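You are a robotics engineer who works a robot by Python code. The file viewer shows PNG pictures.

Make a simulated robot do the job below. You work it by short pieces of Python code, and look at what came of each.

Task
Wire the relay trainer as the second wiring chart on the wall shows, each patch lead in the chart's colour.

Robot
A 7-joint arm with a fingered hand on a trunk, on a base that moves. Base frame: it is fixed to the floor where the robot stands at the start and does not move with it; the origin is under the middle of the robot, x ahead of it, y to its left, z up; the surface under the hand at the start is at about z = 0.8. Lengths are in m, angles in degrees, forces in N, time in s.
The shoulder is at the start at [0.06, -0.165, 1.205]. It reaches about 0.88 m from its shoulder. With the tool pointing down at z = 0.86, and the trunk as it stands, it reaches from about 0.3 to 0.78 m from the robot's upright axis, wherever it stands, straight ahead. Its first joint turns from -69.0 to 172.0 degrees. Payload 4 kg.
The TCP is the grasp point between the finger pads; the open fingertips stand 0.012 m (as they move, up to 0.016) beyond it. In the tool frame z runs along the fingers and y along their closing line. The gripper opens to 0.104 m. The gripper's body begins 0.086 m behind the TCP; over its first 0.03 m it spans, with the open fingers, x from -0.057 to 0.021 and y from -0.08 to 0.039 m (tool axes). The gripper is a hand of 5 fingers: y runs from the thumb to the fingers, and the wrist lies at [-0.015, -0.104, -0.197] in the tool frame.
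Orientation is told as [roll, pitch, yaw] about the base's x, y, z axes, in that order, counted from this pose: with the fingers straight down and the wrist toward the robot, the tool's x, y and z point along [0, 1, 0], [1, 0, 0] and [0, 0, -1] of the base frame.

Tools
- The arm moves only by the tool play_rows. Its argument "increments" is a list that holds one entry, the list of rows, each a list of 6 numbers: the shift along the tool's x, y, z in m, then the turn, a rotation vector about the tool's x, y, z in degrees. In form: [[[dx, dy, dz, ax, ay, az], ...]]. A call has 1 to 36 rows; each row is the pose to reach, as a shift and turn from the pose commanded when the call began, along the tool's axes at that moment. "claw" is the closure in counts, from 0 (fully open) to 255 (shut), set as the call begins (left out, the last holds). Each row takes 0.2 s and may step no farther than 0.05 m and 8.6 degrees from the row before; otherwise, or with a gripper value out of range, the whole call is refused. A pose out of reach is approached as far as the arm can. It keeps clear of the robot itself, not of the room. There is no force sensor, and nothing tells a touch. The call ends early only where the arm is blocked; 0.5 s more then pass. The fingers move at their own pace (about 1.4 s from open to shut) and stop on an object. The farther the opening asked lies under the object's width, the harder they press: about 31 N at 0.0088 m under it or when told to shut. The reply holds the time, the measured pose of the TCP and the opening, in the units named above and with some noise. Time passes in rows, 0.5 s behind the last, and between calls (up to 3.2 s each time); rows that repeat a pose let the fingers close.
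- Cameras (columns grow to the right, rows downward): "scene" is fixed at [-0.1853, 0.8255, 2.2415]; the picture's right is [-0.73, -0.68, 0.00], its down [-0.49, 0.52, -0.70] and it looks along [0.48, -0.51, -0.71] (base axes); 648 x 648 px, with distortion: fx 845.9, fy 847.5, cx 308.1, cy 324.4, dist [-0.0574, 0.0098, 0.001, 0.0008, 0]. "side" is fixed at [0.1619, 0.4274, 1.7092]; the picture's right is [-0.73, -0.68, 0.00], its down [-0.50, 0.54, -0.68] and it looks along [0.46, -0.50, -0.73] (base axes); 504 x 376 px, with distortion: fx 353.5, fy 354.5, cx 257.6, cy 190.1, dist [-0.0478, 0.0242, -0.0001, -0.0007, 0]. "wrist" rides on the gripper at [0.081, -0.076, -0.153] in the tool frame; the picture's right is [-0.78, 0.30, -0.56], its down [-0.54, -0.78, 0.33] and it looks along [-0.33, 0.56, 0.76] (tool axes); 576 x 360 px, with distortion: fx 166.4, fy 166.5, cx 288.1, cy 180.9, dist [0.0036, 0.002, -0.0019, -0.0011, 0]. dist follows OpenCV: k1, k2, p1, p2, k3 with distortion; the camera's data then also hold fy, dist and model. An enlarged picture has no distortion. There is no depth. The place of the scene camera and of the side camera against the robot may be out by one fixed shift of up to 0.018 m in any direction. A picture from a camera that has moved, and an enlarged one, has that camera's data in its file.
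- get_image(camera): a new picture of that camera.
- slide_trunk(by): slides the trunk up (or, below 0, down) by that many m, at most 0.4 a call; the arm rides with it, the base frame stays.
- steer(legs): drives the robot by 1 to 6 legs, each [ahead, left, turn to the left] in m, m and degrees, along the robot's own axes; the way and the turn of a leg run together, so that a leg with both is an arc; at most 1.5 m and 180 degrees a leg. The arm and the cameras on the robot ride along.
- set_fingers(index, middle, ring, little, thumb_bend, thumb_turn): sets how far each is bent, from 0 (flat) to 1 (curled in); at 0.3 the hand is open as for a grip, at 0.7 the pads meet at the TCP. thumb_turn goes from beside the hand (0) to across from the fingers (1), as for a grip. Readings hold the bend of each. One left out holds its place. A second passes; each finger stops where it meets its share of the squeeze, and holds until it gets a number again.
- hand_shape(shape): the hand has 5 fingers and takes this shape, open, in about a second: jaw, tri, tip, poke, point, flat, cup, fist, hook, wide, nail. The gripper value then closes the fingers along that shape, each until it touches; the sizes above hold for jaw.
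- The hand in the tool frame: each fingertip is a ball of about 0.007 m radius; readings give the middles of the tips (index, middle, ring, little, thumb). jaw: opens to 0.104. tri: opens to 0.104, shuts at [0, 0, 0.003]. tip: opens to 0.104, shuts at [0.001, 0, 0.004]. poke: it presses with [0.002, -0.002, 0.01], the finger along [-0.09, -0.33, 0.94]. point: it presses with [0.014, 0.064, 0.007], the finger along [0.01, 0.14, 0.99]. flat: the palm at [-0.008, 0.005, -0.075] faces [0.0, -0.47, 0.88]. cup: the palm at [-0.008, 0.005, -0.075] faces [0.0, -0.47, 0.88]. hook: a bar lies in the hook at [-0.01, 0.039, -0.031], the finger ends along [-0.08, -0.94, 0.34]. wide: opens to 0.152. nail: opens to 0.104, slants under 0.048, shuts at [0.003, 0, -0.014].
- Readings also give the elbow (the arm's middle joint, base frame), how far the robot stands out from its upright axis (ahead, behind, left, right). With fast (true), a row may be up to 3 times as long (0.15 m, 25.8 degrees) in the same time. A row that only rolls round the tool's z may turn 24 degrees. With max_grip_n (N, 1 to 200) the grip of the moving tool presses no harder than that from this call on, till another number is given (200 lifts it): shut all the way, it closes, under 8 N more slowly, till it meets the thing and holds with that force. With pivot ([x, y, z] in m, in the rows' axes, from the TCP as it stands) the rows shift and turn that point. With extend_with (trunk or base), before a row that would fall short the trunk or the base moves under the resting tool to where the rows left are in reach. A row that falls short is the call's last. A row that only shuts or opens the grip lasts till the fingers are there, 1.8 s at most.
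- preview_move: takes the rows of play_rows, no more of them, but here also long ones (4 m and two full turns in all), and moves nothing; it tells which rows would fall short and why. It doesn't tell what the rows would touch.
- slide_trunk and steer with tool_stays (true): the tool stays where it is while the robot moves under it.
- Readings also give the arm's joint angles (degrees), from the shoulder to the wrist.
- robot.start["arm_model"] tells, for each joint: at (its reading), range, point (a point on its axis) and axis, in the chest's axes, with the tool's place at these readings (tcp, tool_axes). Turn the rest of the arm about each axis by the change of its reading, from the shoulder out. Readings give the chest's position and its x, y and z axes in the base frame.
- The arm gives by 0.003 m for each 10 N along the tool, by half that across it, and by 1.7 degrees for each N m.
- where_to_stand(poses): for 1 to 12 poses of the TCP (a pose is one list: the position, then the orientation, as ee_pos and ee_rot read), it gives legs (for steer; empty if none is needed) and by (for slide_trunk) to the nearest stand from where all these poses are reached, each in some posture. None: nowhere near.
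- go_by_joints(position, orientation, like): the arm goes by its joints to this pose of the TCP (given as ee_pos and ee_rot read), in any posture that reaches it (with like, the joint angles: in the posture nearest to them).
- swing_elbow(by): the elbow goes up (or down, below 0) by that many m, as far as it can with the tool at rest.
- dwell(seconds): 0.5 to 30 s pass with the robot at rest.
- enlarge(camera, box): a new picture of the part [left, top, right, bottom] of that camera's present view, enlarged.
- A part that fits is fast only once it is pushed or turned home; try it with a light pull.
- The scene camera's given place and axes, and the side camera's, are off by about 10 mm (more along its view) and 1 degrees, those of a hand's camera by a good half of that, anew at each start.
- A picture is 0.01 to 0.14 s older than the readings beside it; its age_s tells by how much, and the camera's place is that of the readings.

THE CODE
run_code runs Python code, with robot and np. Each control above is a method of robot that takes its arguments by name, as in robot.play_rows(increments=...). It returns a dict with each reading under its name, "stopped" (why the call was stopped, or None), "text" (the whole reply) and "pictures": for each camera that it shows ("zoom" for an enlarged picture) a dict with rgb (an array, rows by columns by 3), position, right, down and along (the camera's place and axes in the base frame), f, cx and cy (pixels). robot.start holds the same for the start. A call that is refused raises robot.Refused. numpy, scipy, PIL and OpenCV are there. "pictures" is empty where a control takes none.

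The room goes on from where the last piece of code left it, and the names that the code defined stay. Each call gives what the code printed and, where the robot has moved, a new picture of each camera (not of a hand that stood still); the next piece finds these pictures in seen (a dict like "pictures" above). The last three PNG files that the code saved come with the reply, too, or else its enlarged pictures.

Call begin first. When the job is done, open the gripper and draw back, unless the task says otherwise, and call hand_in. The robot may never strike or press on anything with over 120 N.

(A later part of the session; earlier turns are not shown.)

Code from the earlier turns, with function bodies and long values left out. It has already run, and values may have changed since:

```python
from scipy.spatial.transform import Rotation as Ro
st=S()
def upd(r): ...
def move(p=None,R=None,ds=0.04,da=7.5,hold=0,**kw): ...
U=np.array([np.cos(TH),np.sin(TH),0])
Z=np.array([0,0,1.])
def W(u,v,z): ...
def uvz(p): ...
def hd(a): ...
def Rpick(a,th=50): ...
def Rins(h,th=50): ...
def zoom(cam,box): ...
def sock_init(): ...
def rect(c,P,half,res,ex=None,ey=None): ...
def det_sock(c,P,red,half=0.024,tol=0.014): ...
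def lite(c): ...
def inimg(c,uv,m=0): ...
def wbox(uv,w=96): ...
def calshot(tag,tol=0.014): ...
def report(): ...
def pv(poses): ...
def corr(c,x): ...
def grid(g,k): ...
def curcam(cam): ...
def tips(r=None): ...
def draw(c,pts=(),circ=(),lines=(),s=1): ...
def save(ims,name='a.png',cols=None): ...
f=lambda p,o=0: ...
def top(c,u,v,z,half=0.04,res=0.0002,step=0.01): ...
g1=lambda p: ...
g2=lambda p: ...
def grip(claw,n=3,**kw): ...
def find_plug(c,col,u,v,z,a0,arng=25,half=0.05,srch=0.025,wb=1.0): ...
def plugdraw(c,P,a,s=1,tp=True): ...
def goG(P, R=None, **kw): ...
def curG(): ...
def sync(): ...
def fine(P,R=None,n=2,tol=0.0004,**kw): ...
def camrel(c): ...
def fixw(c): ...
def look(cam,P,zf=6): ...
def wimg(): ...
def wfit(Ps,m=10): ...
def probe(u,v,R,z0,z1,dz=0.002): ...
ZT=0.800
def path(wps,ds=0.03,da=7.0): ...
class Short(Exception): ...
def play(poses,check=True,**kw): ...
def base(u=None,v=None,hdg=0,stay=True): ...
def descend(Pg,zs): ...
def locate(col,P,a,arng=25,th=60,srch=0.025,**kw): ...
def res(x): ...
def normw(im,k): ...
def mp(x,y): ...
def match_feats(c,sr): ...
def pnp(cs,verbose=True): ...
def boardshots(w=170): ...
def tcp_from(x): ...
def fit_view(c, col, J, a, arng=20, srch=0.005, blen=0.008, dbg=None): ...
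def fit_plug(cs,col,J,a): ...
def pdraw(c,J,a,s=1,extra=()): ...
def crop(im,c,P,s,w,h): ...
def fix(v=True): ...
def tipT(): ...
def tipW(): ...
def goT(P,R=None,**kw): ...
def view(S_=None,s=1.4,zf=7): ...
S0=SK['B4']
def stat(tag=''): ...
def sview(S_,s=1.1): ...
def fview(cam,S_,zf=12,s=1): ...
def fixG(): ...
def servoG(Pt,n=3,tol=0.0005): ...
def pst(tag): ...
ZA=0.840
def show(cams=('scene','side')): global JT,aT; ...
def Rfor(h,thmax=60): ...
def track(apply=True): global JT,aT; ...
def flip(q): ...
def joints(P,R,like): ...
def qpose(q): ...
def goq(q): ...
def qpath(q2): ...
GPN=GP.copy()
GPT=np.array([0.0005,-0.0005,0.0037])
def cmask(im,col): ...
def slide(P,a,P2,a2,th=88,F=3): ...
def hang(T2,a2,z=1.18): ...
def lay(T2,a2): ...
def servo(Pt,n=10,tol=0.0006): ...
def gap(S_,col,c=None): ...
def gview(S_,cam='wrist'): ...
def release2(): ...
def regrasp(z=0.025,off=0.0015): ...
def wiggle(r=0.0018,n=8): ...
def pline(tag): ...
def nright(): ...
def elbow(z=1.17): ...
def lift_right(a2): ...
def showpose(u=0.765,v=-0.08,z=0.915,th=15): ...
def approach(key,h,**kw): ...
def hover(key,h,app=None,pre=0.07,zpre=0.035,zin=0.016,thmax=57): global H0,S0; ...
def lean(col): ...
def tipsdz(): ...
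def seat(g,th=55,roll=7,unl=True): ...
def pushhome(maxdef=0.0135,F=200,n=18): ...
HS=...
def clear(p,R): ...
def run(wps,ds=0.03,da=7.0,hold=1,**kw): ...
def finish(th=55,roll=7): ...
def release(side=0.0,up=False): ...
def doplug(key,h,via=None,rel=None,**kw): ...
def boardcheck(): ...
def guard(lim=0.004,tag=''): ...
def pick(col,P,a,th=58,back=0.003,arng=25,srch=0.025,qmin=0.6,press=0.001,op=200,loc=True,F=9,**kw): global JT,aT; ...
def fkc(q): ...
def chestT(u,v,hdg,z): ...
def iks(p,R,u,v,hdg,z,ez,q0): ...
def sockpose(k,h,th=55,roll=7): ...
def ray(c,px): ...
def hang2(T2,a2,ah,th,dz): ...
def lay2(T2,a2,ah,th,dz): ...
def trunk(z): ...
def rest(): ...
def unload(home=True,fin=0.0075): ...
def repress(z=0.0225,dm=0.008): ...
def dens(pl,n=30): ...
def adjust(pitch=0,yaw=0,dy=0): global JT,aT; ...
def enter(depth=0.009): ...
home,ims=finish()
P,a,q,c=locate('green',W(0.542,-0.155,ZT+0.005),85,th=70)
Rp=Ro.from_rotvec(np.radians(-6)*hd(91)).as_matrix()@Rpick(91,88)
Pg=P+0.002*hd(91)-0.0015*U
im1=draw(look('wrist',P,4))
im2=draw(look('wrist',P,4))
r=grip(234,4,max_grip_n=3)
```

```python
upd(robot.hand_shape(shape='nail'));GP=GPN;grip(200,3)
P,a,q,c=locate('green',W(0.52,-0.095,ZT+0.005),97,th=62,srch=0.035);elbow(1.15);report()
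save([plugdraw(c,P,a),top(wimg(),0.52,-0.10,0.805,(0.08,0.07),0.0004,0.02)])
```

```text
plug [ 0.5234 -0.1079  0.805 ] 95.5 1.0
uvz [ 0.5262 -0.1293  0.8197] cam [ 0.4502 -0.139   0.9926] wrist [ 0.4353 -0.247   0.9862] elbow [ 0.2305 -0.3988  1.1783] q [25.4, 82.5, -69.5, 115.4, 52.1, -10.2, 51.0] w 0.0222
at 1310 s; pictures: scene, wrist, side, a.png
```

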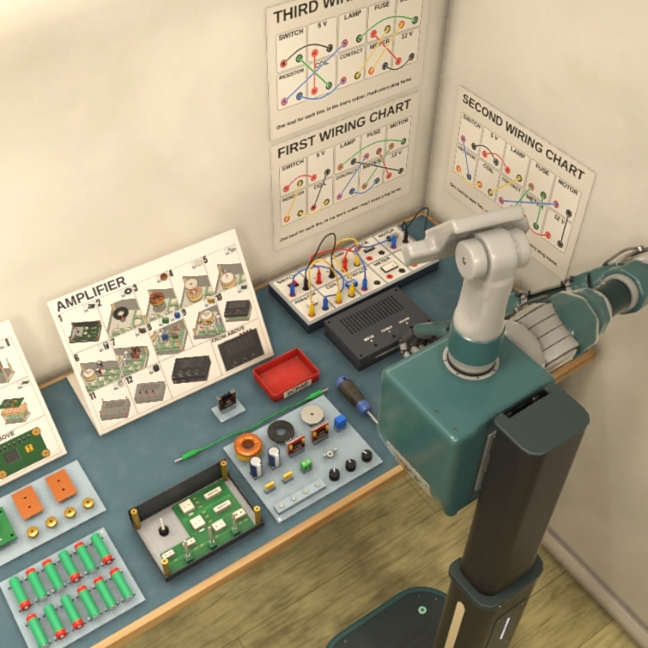

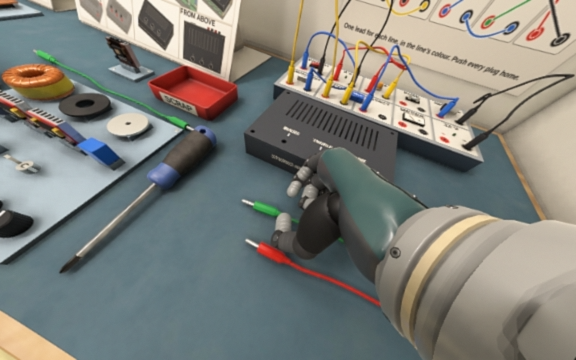

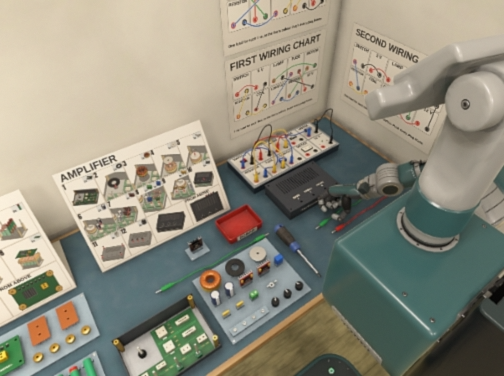

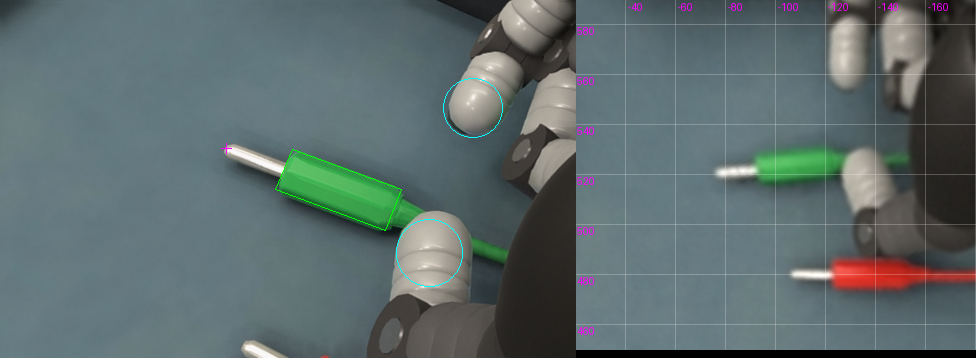

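```python
try:
    ok=pick('green',P,95.5,back=0.004,press=0.0,op=206,loc='re');print(ok);report()
finally: save(st.ims)
```

```text
relook [ 0.0021 -0.0014  0.    ] 97.0 0.91
down: tips over axis [2.2548 2.6607]
widths 0.0077 0.0066 0.0066
True
uvz [ 0.5254 -0.1088  0.8088] cam [ 0.4511 -0.128   0.9816] wrist [ 0.4327 -0.2349  0.9681] elbow [ 0.2307 -0.3923  1.1601] q [19.7, 79.2, -65.3, 114.3, 44.6, -8.6, 59.9] w 0.0066
at 1318 s; pictures: scene, wrist, side, a.png
```

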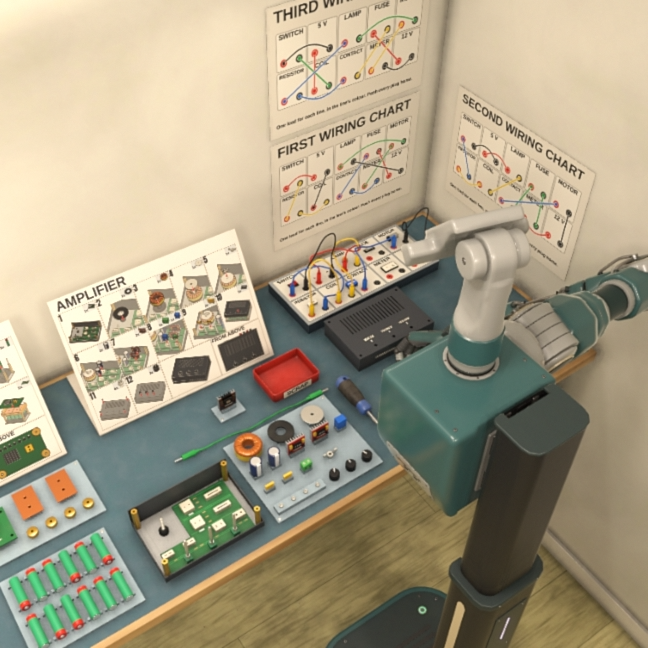

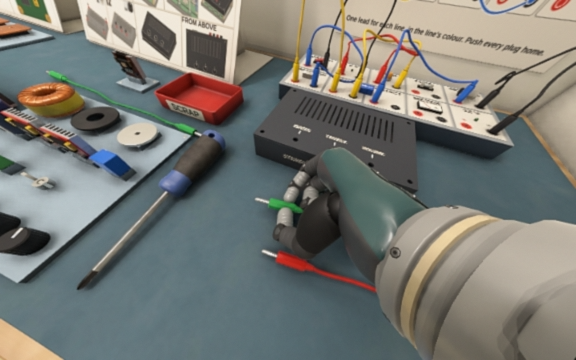

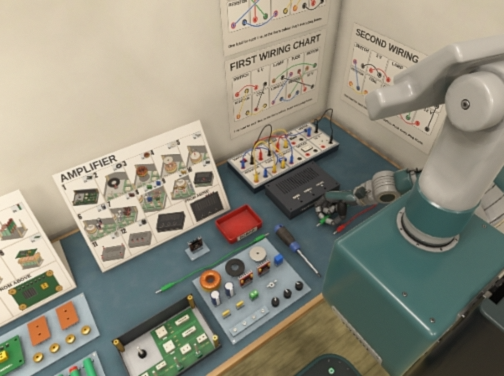

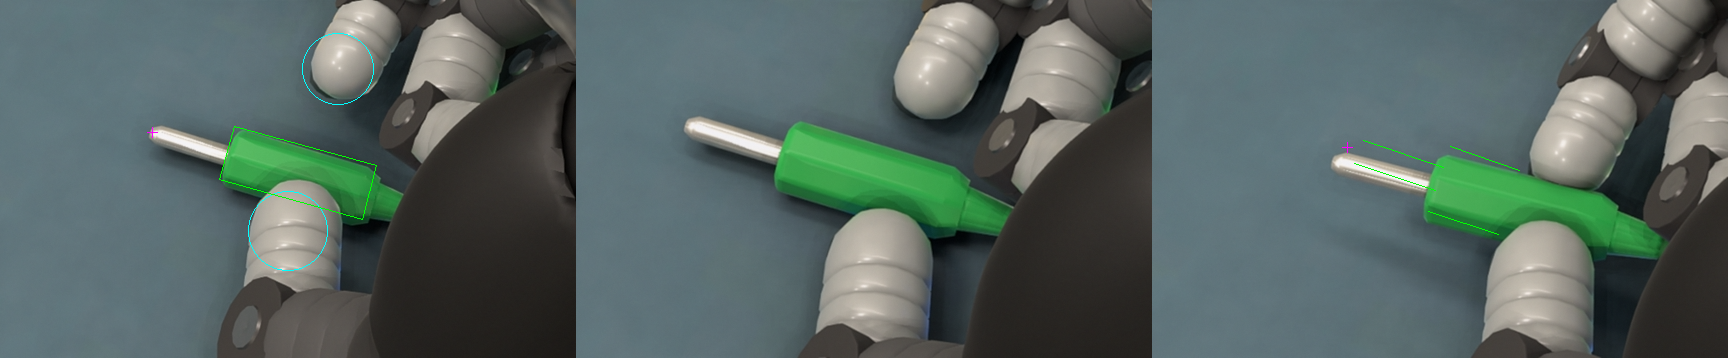

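```python
lift_right(145);base(0.18,0.10,stay=False);elbow(1.2)
T2=(0.62,-0.14)
im=hang(T2,155);lay(T2,155);showpose(0.745,-0.235);ims=show();save(ims+[draw(look('side',W(0.75,-0.2,0.87),3.5))]);print(HS)
```

```text
base [0.1744 0.0998] -0.2 None chest z 1.2391
uvz [ 0.7522 -0.235   0.9027] cam [ 0.6347 -0.3111  1.0298] wrist [ 0.7162 -0.3393  1.0968] elbow [ 0.3948 -0.3519  1.1287] q [50.3, 58.7, -51.7, 70.7, 108.1, -71.7, -96.6] w 0.0055
pnp n 29 / 29 med 0.12 dt mm [-2.7  1.2  0.1] dr [0.17 0.32 0.01] sd mm [0.36 0.22 0.12]
fit q [1.44, 1.27, 1.39] res mm [0.07 0.11 0.1 ] ang res [-0.  0. -0.]
JT [ 0.0203 -0.0005 -0.0044] theta 73.9 yaw -0.1 lever 19.4 off [-1.3  0.1  4.4] w 0.0055
[[ 0.005  0.035 -0.016  0.008]
 [ 0.008  0.051 -0.035  0.009]
 [ 0.011  0.033 -0.078  0.011]
 [-0.01   0.034 -0.029  0.009]
 [-0.01   0.03  -0.08   0.012]
 [-0.027  0.03  -0.034  0.009]
 [-0.043  0.012 -0.046  0.009]
 [-0.045  0.018 -0.085  0.012]
 [ 0.003 -0.039 -0.02   0.009]
 [ 0.003 -0.047 -0.053  0.012]
 [ 0.003 -0.03  -0.09   0.016]
 [-0.017 -0.02  -0.11   0.04 ]
 [-0.015 -0.07  -0.153  0.046]
 [-0.015 -0.104 -0.197  0.062]
 [ 0.084 -0.087 -0.171  0.02 ]
 [ 0.003  0.    -0.012  0.012]]
at 1336 s; pictures: scene, wrist, side, a.png
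```

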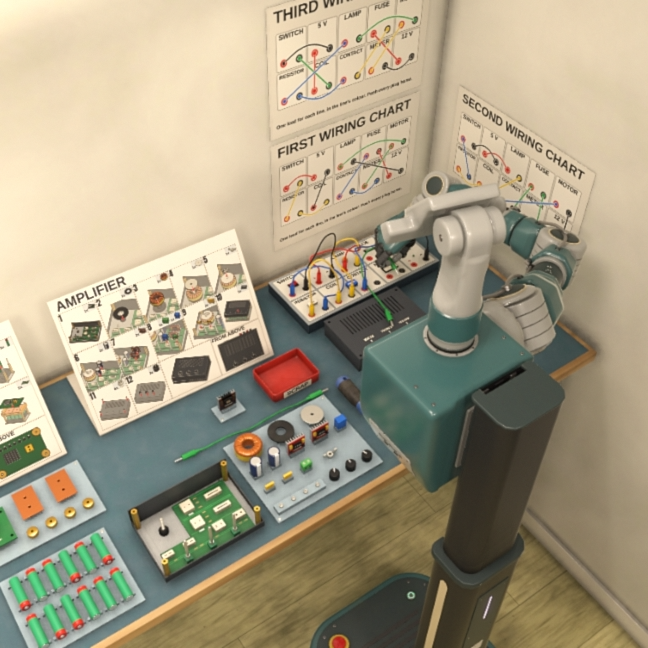

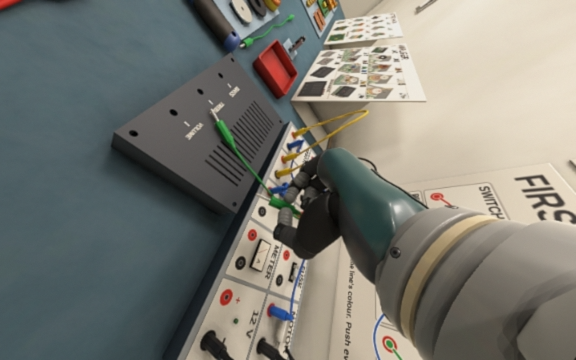

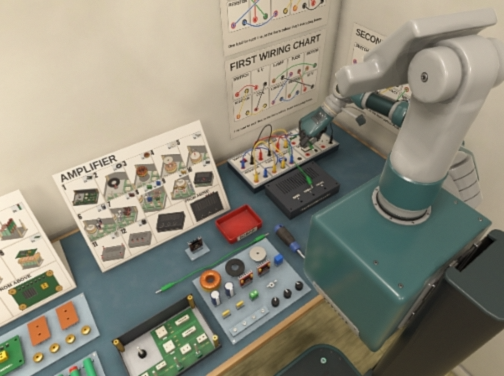

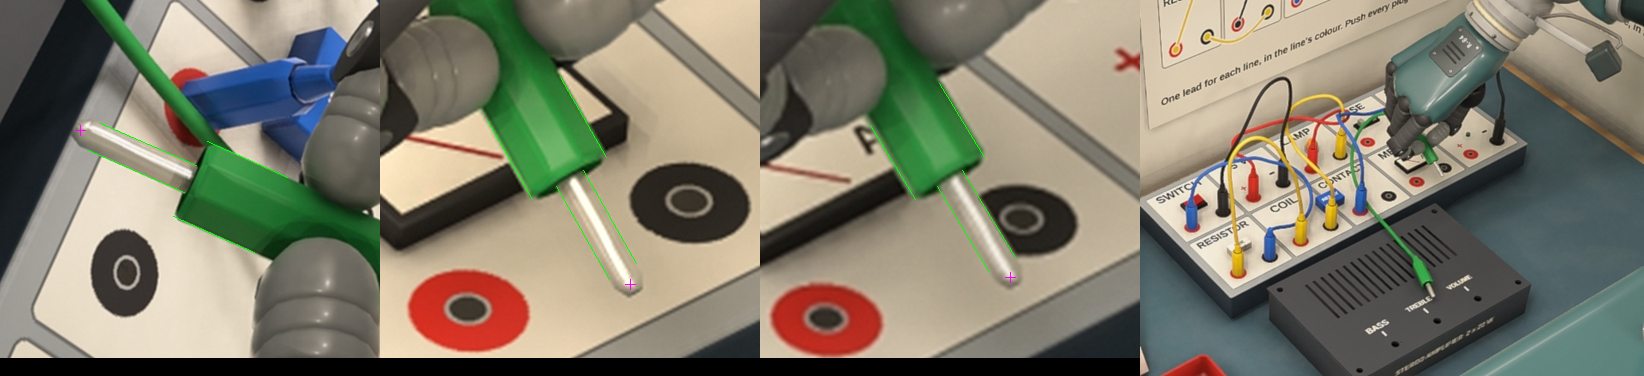

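```python
base(0.235,0.10,stay=True)
run([(W(0.725,-0.245,0.905),Rins(10,35))],da=6);elbow(1.07)
im=hover('F5',20,pre=0.04,zpre=0.03,thmax=58,trk=False)
save([im.resize((864,537)),draw(look('wrist',S0,2.5))])
```

```text
base [0.2389 0.0984] -0.2 None chest z 1.2383
uvz [ 0.7937 -0.2137  0.8722] cam [ 0.658  -0.3449  0.884 ] wrist [ 0.6801 -0.3665  0.9888] elbow [ 0.3625 -0.3359  1.0402] q [11.7, 53.5, -13.8, 77.7, 120.4, -63.4, -154.6] w 0.0054
pnp n 21 / 22 med 0.15 dt mm [-3.8  0.4 -1.7] dr [0.05 0.39 0.04] sd mm [0.14 0.12 0.09]
track q 1.3 pitch,yaw [1.  0.1] ty,tn,slip mm [ 0.  -0.1  0.7]
pnp n 21 / 22 med 0.15 dt mm [-3.8  0.4 -1.7] dr [0.05 0.39 0.04] sd mm [0.14 0.12 0.09]
 servo [[-2.3, 1.9, -2.5], [-1.0, 1.2, -0.6]]
at 1347 s; pictures: scene, wrist, side, a.png
```

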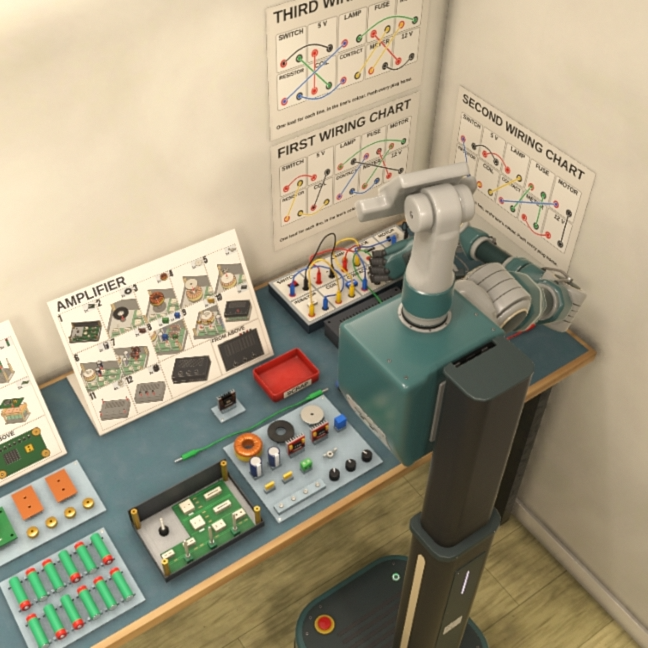

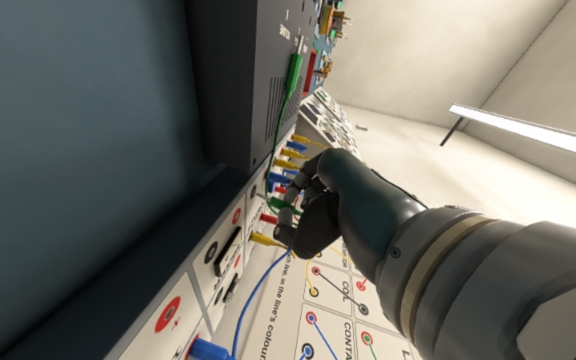

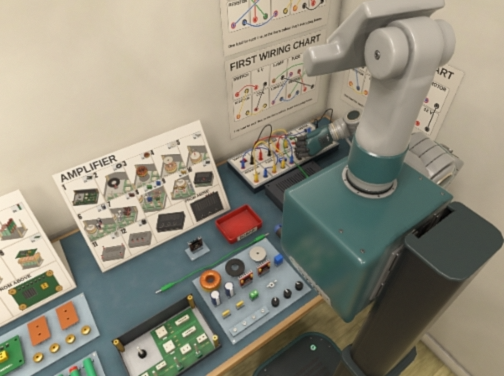

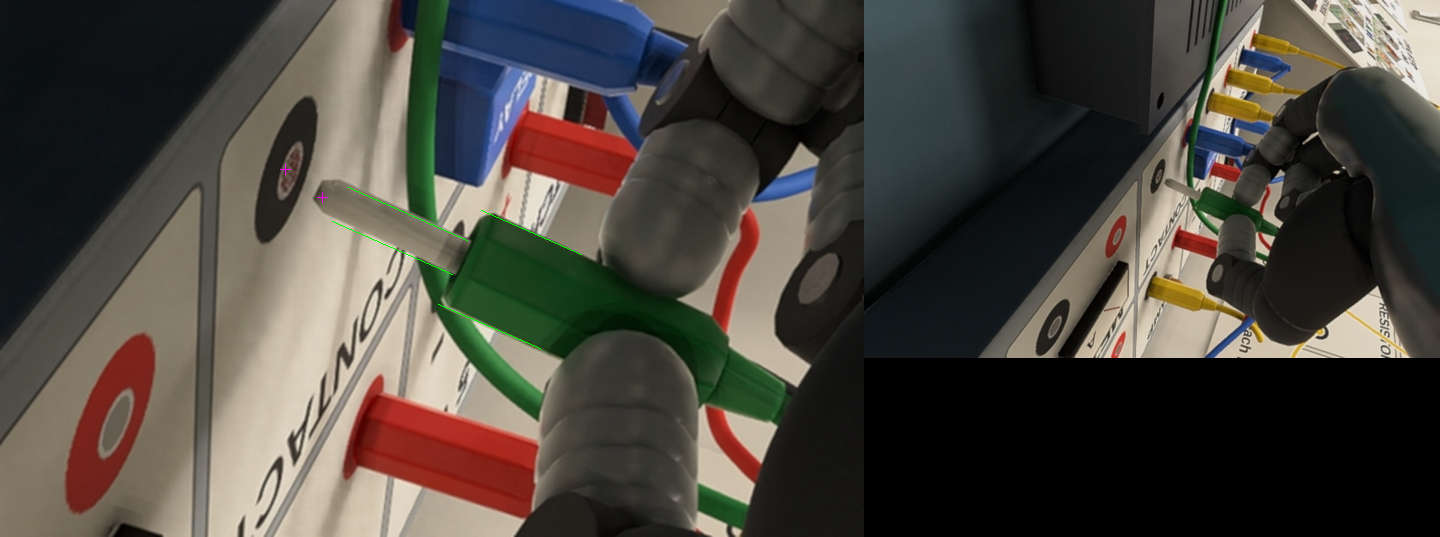

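```python
st.center=True;adjust(0.6,0.1)
home=rest();print(home);report()
```

```text
pnp n 31 / 32 med 0.19 dt mm [-4.4  1.3 -1. ] dr [0.06 0.42 0.11] sd mm [0.11 0.1  0.08]
 servo [[-0.6, 1.3, -1.7], [-0.1, -0.3, -1.1]]
entered: gap 10.1 G-S [-5.3 -1.  28.1] cmd-meas [-0.3  0.3 -2.1] 0.0051
 at detent: gap 6.5 True lever 17.8 defl -1.6
 regrasp [[1.1, 1.8, 0.5], [-0.5, 0.4, 0.2], [0.2, -0.1, 0.1]]
 push gap/Gz/defl 7.2/28.5/-0.5 6.1/27.4/-3.3 6.1/26.6/-3.8 5.7/25.6/-5.9 5.0/24.3/-7.7 4.6/23.5/-9.3 4.0/22.4/-9.3 0.7/19.2/-7.9 G-S [-3.1 -2.4 19.2] w 0.0035
home True tips dz 1.2
True
uvz [ 0.7836 -0.2164  0.8477] cam [ 0.6489 -0.3486  0.8583] wrist [ 0.6797 -0.3802  0.9583] elbow [ 0.365  -0.3257  1.0299] q [12.7, 51.1, -14.8, 71.1, 123.3, -68.3, -154.9] w 0.0217
at 1368 s; pictures: scene, wrist, side, a.png
```

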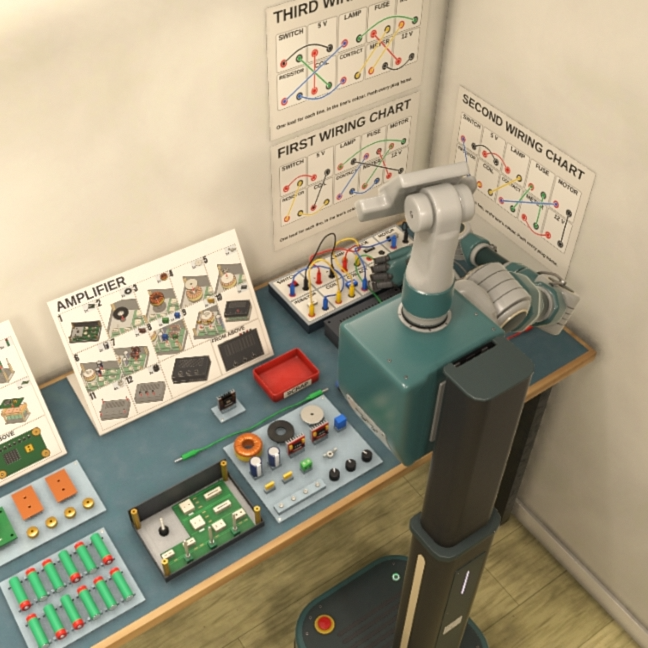

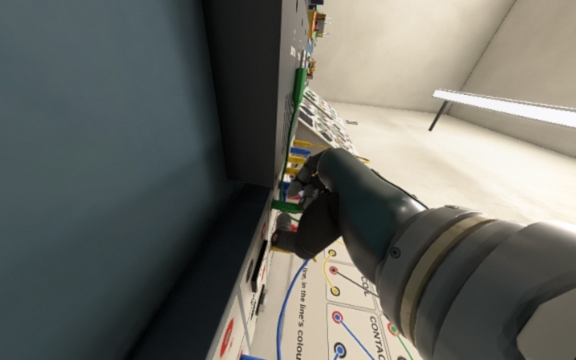

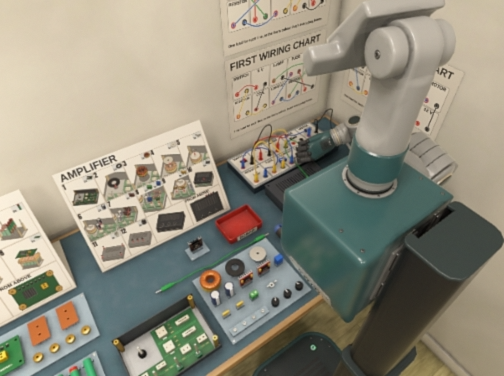

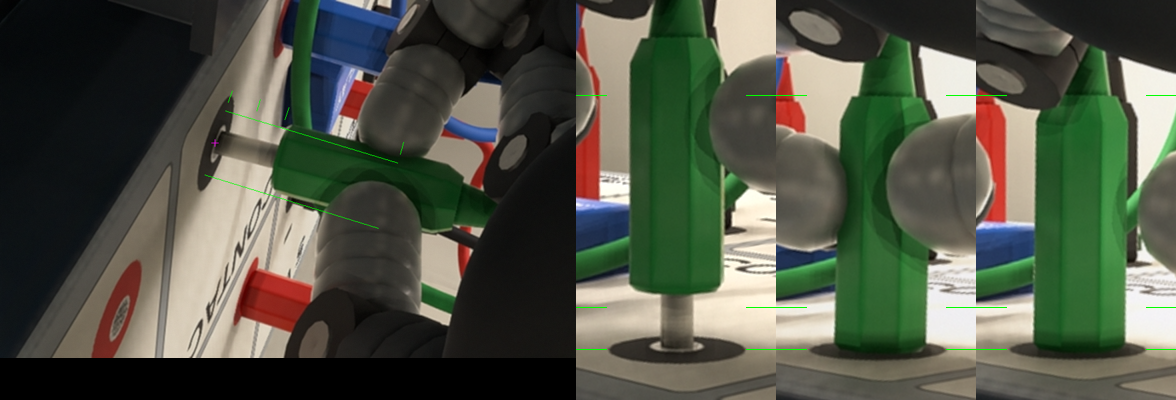

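```python
release();elbow(1.12)
run([(W(0.69,-0.19,0.95),Rpick(140,70))],hold=1);base(0.185,0.10,stay=True);report()
c=wimg()
save([top(c,0.68,-0.16,0.845,(0.12,0.08),0.0004,0.02),draw(look('side',W(0.76,-0.2,0.86),4.5))])
```

```text
base [0.1884 0.0973] -0.2 None chest z 1.2383
uvz [ 0.6891 -0.1887  0.9354] cam [ 0.621  -0.2313  1.1066] wrist [ 0.6839 -0.3201  1.1158] elbow [ 0.3674 -0.3557  1.1057] q [36.1, 60.8, -33.5, 84.0, 103.7, -75.9, -37.1] w 0.0213
at 1375 s; pictures: scene, wrist, side, a.png
```

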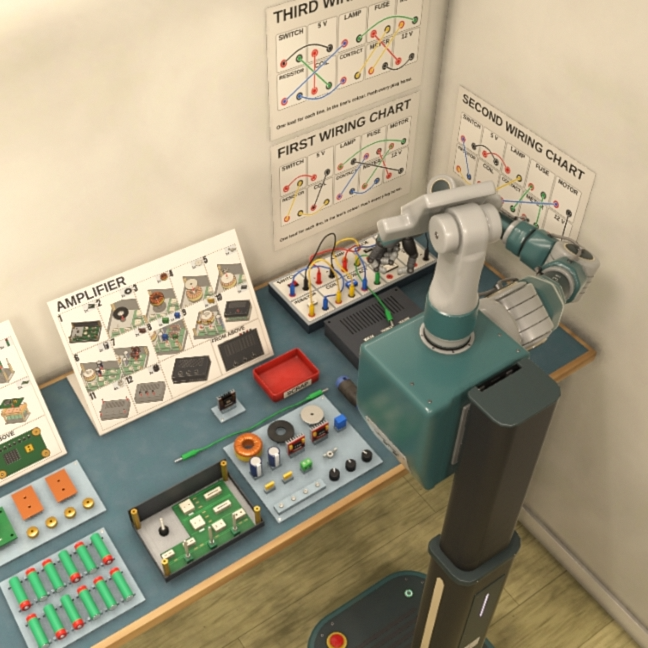

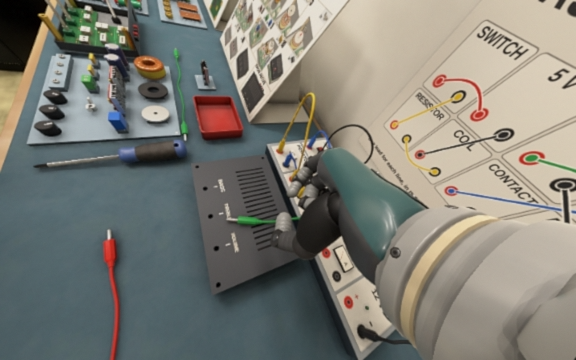

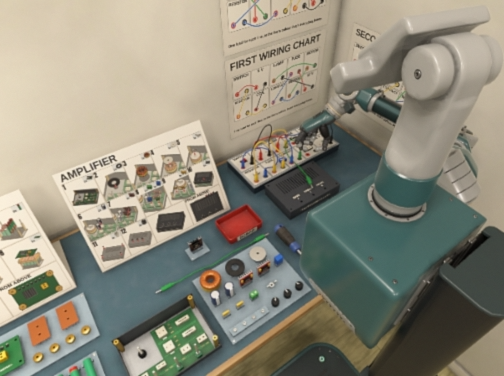

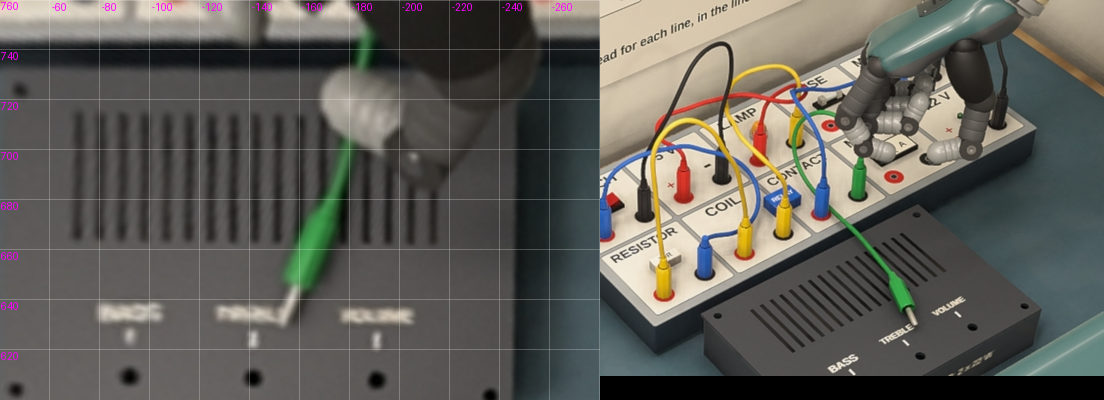

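```python
def pick2(col,P,a,srch=0.02,**kw):
    run([(P-0.02*hd(a)+0.04*Z,Rpick(a,66))],hold=1)
    c=look('wrist',P,5);P,a,q=find_plug(c,col,*uvz(P),a,20,srch=srch);print('plug',uvz(P),a,round(q,2));im=plugdraw(c,P,a)
    if q<0.6: save([im]);raise Exception('poor')
    try: ok=pick(col,P,a,loc='re',back=0.004,press=0.0,**kw);print(ok);report()
    finally: save([im]+st.ims,cols=2)
    return ok
ok=pick2('green',W(0.66,-0.165,ZA+0.005),158,op=194)
```

```text
plug [ 0.6596 -0.1639  0.845 ] 157.0 0.92
relook [-0.0004  0.0001  0.    ] 159.0 0.92
down: tips over axis [3.7612 3.6266]
widths 0.0086 0.0066 0.0068
True
uvz [ 0.6595 -0.1626  0.8481] cam [ 0.6417 -0.2367  1.0211] wrist [ 0.727  -0.3036  1.0076] elbow [ 0.4096 -0.3058  1.0613] q [38.3, 47.4, -39.3, 64.7, 104.1, -91.0, -54.5] w 0.0068
at 1384 s; pictures: scene, wrist, side, a.png
```

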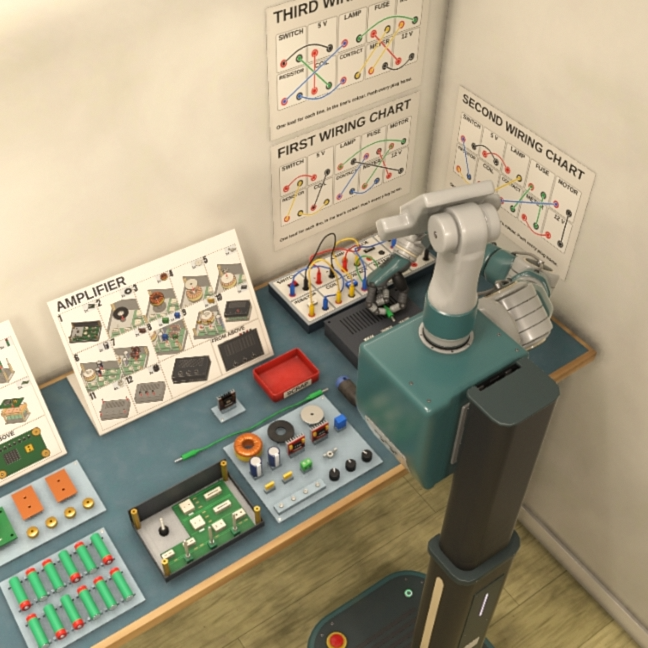

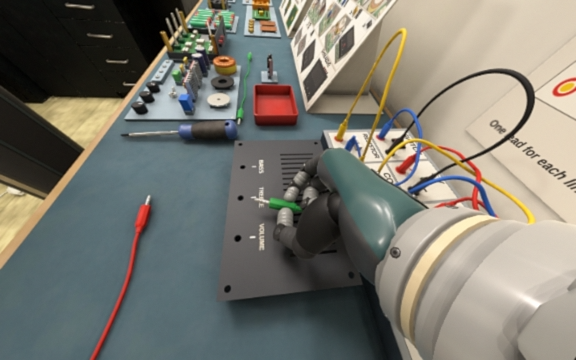

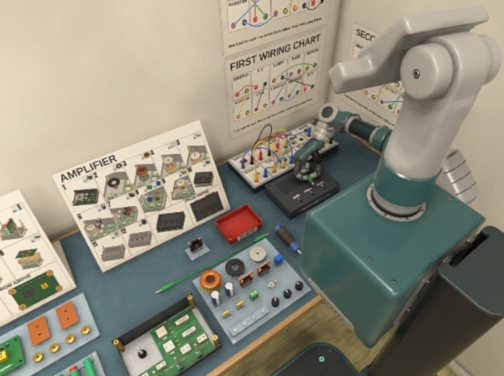

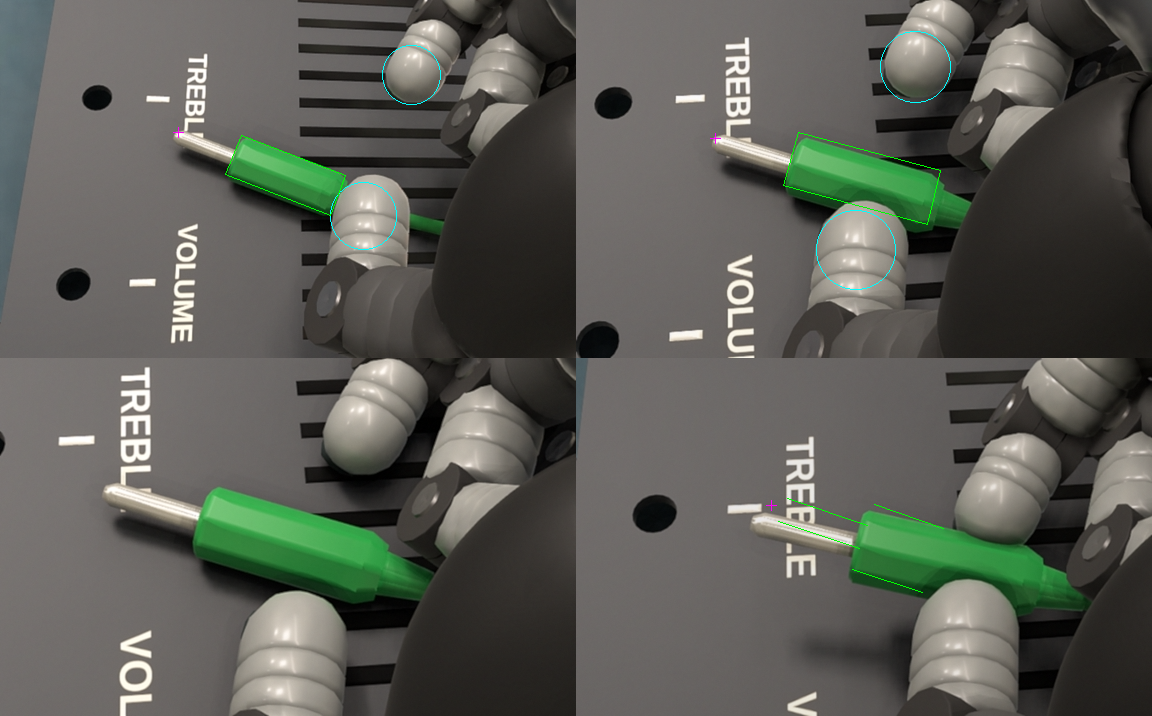

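```python
run([(W(0.67,-0.17,0.92),None),(W(0.72,-0.195,1.04),Rpick(160,70)),(W(0.75,-0.25,1.04),Rpick(175,90))],ds=0.015,da=6,hold=1)
im=draw(look('side',W(0.8,-0.24,0.9),4))
run([(W(0.745,-0.27,0.925),Rins(0,15))],ds=0.015,hold=2);base(0.155,0.10,stay=True);report()
ims=show();save(ims[:2]+[im,draw(look('side',W(0.8,-0.24,0.88),4.5))])
```

```text
base [0.154  0.0955] 0.1 None chest z 1.2404
uvz [ 0.751  -0.2704  0.9096] cam [ 0.6343 -0.3457  1.0378] wrist [ 0.7162 -0.3739  1.1043] elbow [ 0.3946 -0.3221  1.0989] q [48.0, 49.9, -33.6, 58.4, 95.0, -84.3, -101.1] w 0.0062
pnp n 23 / 23 med 0.11 dt mm [-3.   0.2 -0.2] dr [-0.01  0.38  0.02] sd mm [0.42 0.28 0.13]
fit q [1.42, 1.58, 1.47] res mm [0.01 0.15 0.14] ang res [-0.   0.5 -0.5]
JT [ 0.0192 -0.0031 -0.002 ] theta 62.5 yaw -9.2 lever 20.2 off [-1.4  0.7  3. ] w 0.0062
at 1392 s; pictures: scene, wrist, side, a.png
```

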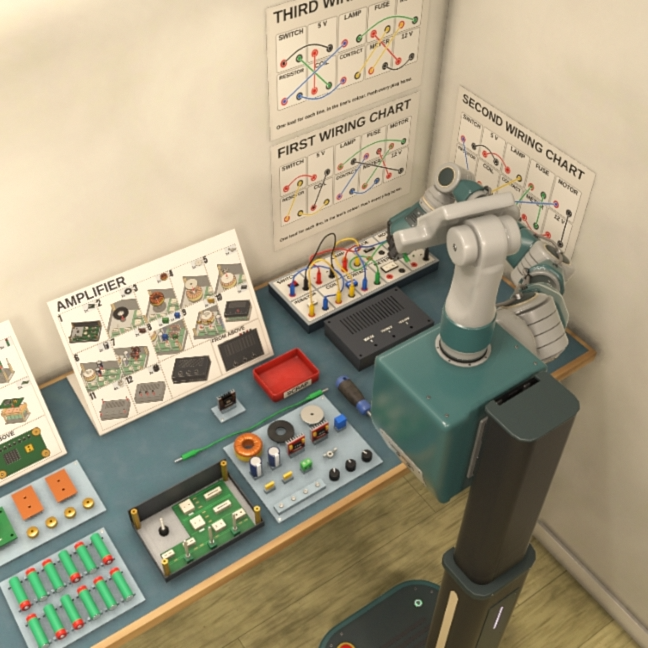

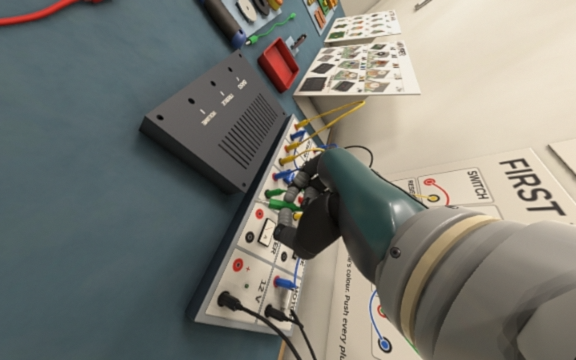

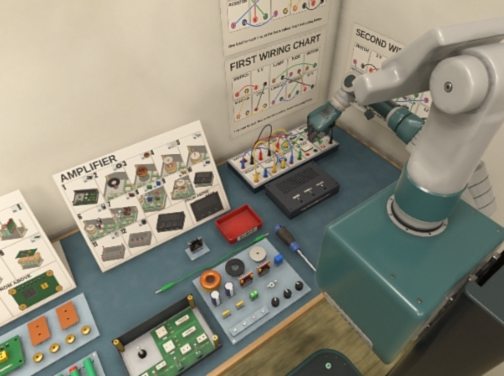

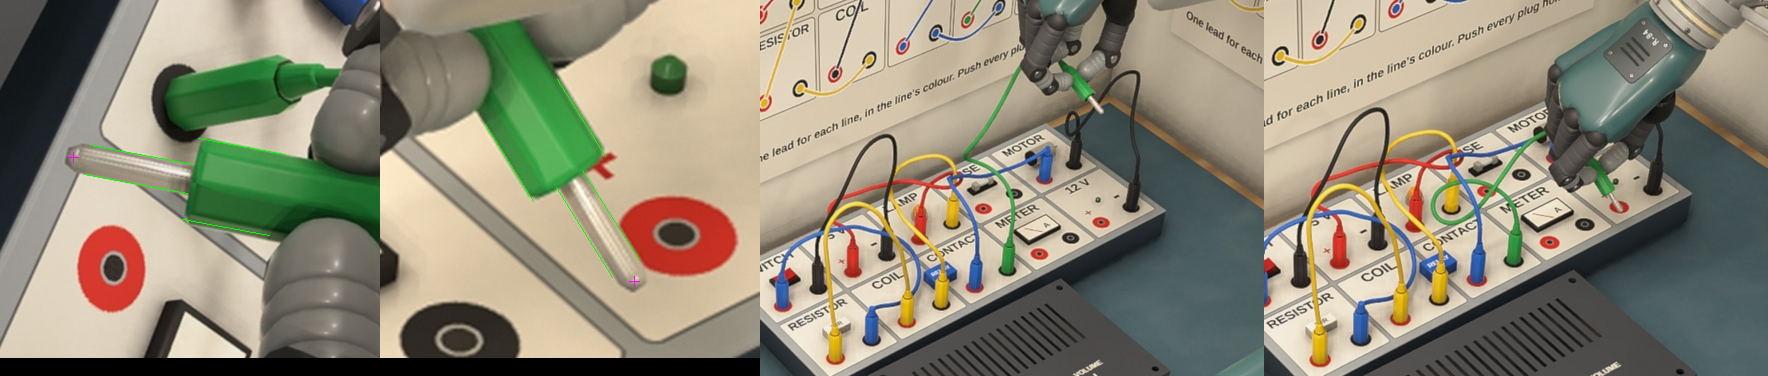

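```python
st.center=False
base(0.28,0.10,stay=True)
run([(W(0.775,-0.28,0.915),Rins(10,35))],da=6);elbow(1.06);report()
im=hover('B6',19,app=12,pre=0.06,zpre=0.03,thmax=57,trk=False)
save([im.resize((864,537)),draw(look('wrist',S0,2.5))])
```

```text
base [0.2778 0.1017] 0.1 None chest z 1.2398
uvz [ 0.7849 -0.2768  0.9062] cam [ 0.6465 -0.3789  0.9848] wrist [ 0.7039 -0.397   1.076 ] elbow [ 0.385  -0.3466  1.0573] q [8.4, 56.9, 0.4, 84.1, 102.1, -77.1, -120.6] w 0.0057
uvz [ 0.8687 -0.2531  0.8733] cam [ 0.7304 -0.382   0.8758] wrist [ 0.7589 -0.4191  0.9745] elbow [ 0.4601 -0.3157  1.0468] q [27.3, 49.3, -19.9, 53.7, 125.6, -76.5, -158.1] w 0.0057
pnp n 24 / 26 med 0.14 dt mm [-4.1  2.  -1.6] dr [0.15 0.32 0.02] sd mm [0.1  0.08 0.09]
track q 1.55 pitch,yaw [2.8 0.2] ty,tn,slip mm [-0.  0.  0.]
pnp n 24 / 26 med 0.16 dt mm [-4.1  2.  -1.6] dr [0.16 0.32 0.02] sd mm [0.1  0.08 0.09]
 servo [[-2.5, 1.2, -2.0], [0.6, -0.5, 0.4]]
at 1404 s; pictures: scene, wrist, side, a.png
```

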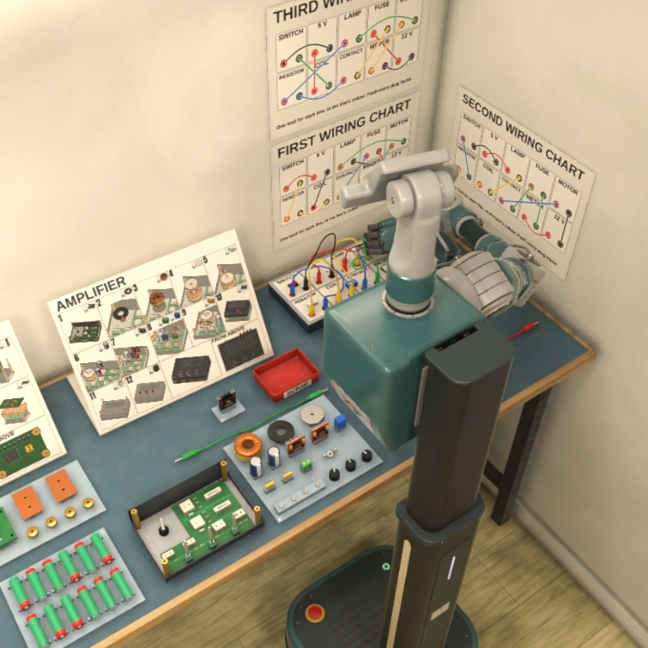

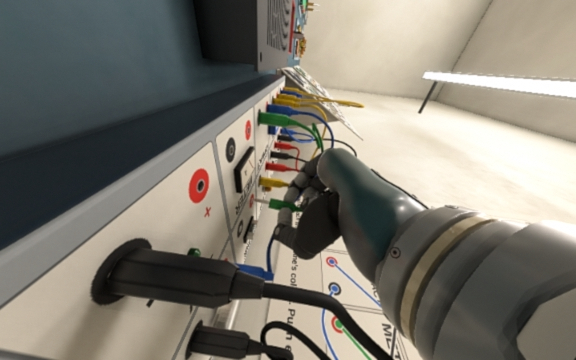

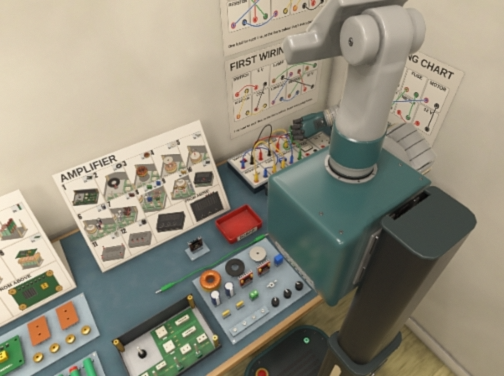

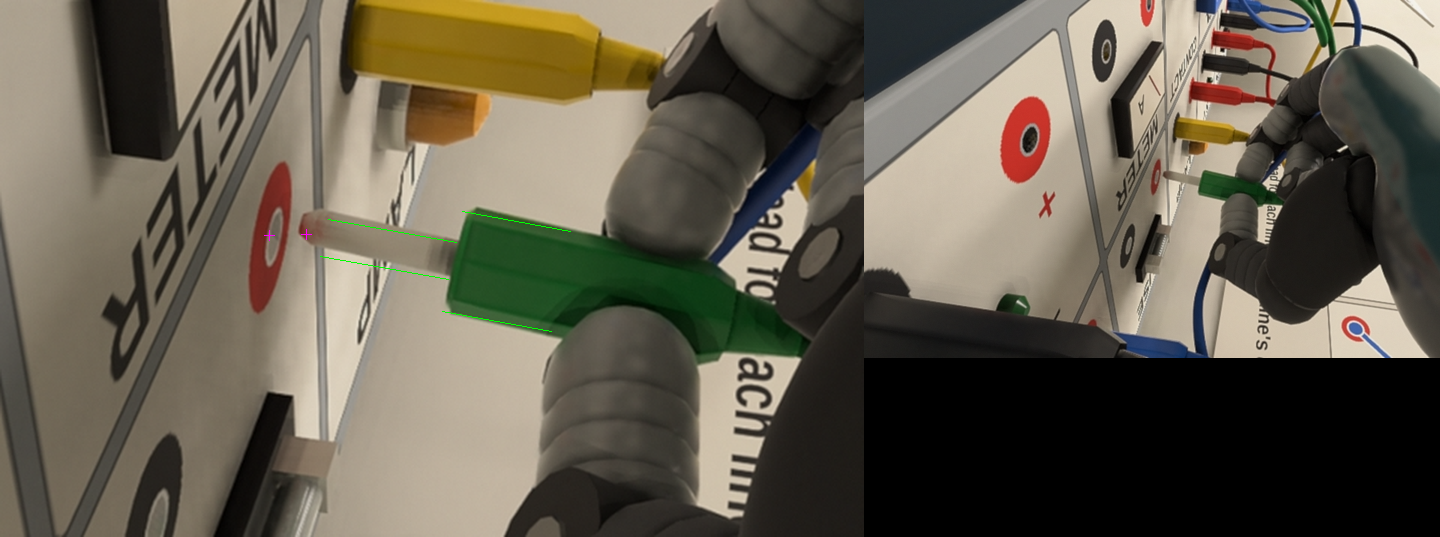

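```python
adjust(1.4,0.7)
home=rest();print(home);report()
```

```text
pnp n 20 / 22 med 0.19 dt mm [-3.2  1.4 -0.8] dr [0.2  0.32 0.08] sd mm [0.11 0.1  0.11]
 servo [[1.6, -0.6, -0.7], [0.2, -0.1, -0.9]]
entered: gap 10.9 G-S [-3.9 -3.  29.6] cmd-meas [ 0.4 -1.  -0.9] 0.0047
 at detent: gap 6.7 True lever 18.1 defl -2.9
 regrasp [[1.1, 0.0, 1.3], [-0.0, 0.9, 0.3], [-0.7, -0.0, -0.5], [-0.2, 0.7, 0.7], [0.1, 0.9, -0.2], [-0.2, -0.4, -0.3]]
 push gap/Gz/defl 6.7/28.9/0.2 6.6/28.4/-2.3 6.3/27.1/-4.9 5.7/25.1/-4.5 5.1/24.0/-8.2 5.0/23.4/-9.8 4.6/22.1/-9.4 0.2/17.0/-6.6 G-S [-3.4 -0.8 17. ] w 0.0015
home True tips dz 3.6
True
uvz [ 0.8637 -0.252   0.8449] cam [ 0.7269 -0.3821  0.856 ] wrist [ 0.7574 -0.414   0.9559] elbow [ 0.4607 -0.3112  1.0418] q [27.2, 48.7, -22.2, 52.5, 124.1, -75.2, -160.2] w 0.0203
at 1428 s; pictures: scene, wrist, side, a.png
```

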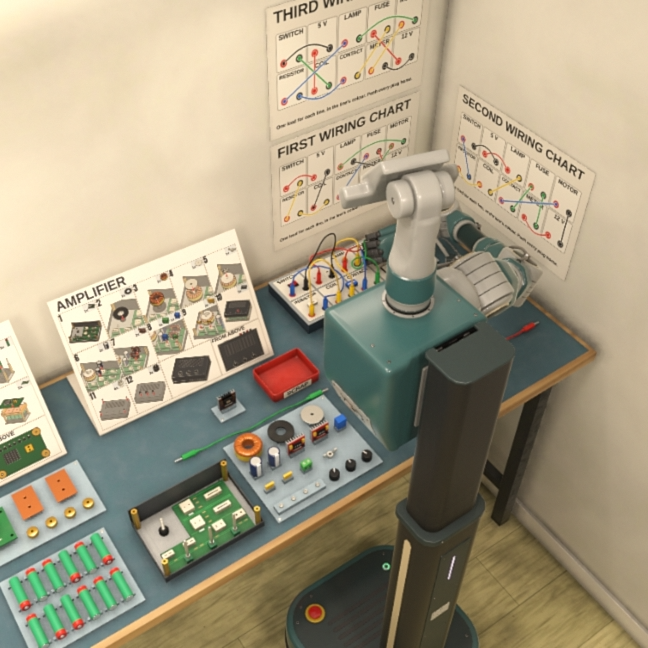

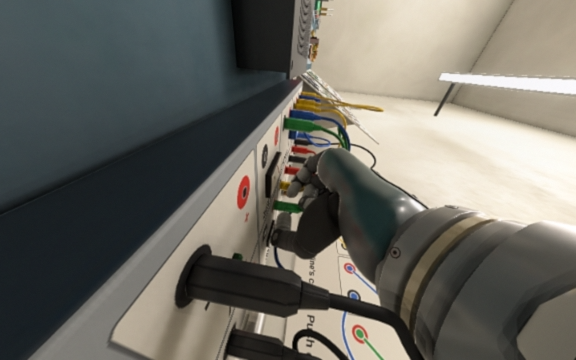

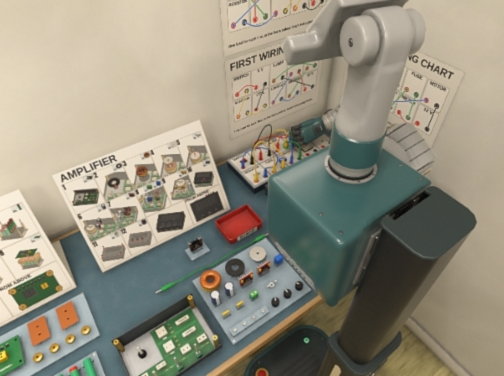

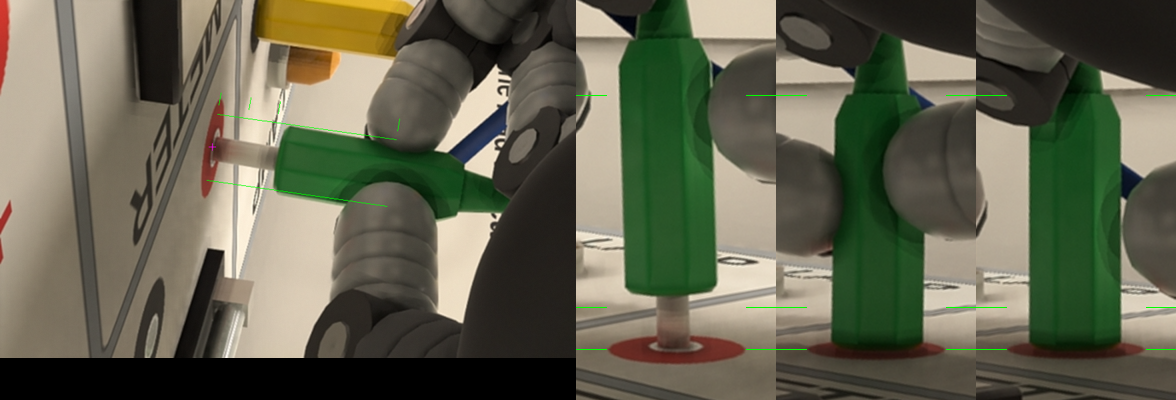

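```python
release();report()
run([(W(0.70,-0.27,0.97),Rpick(170,85))],hold=1);base(0.18,0.10,stay=True);elbow(1.17)
run([(W(0.58,-0.12,1.08),Rpick(140,62))],hold=1);report()
c1=look('scene',W(0.62,0.25,0.8),2.2)
save([top(c1,0.62,0.25,0.805,(0.24,0.13),0.0005,0.02),draw(look('side',W(0.8,-0.26,0.88),5))])
```

```text
uvz [ 0.7662 -0.2689  0.8986] cam [ 0.6365 -0.3932  0.9575] wrist [ 0.6844 -0.4057  1.0549] elbow [ 0.3704 -0.3819  1.1252] q [6.1, 71.0, -16.2, 84.3, 126.3, -64.9, -142.2] w 0.0202
base [0.1804 0.1022] 0.0 None chest z 1.241
uvz [ 0.5782 -0.1181  1.0686] cam [ 0.5291 -0.1773  1.2413] wrist [ 0.5917 -0.2666  1.2348] elbow [ 0.2993 -0.4004  1.2186] q [61.6, 82.3, -60.0, 112.2, 125.1, -67.0, -18.4] w 0.0202
at 1438 s; pictures: scene, wrist, side, a.png
```

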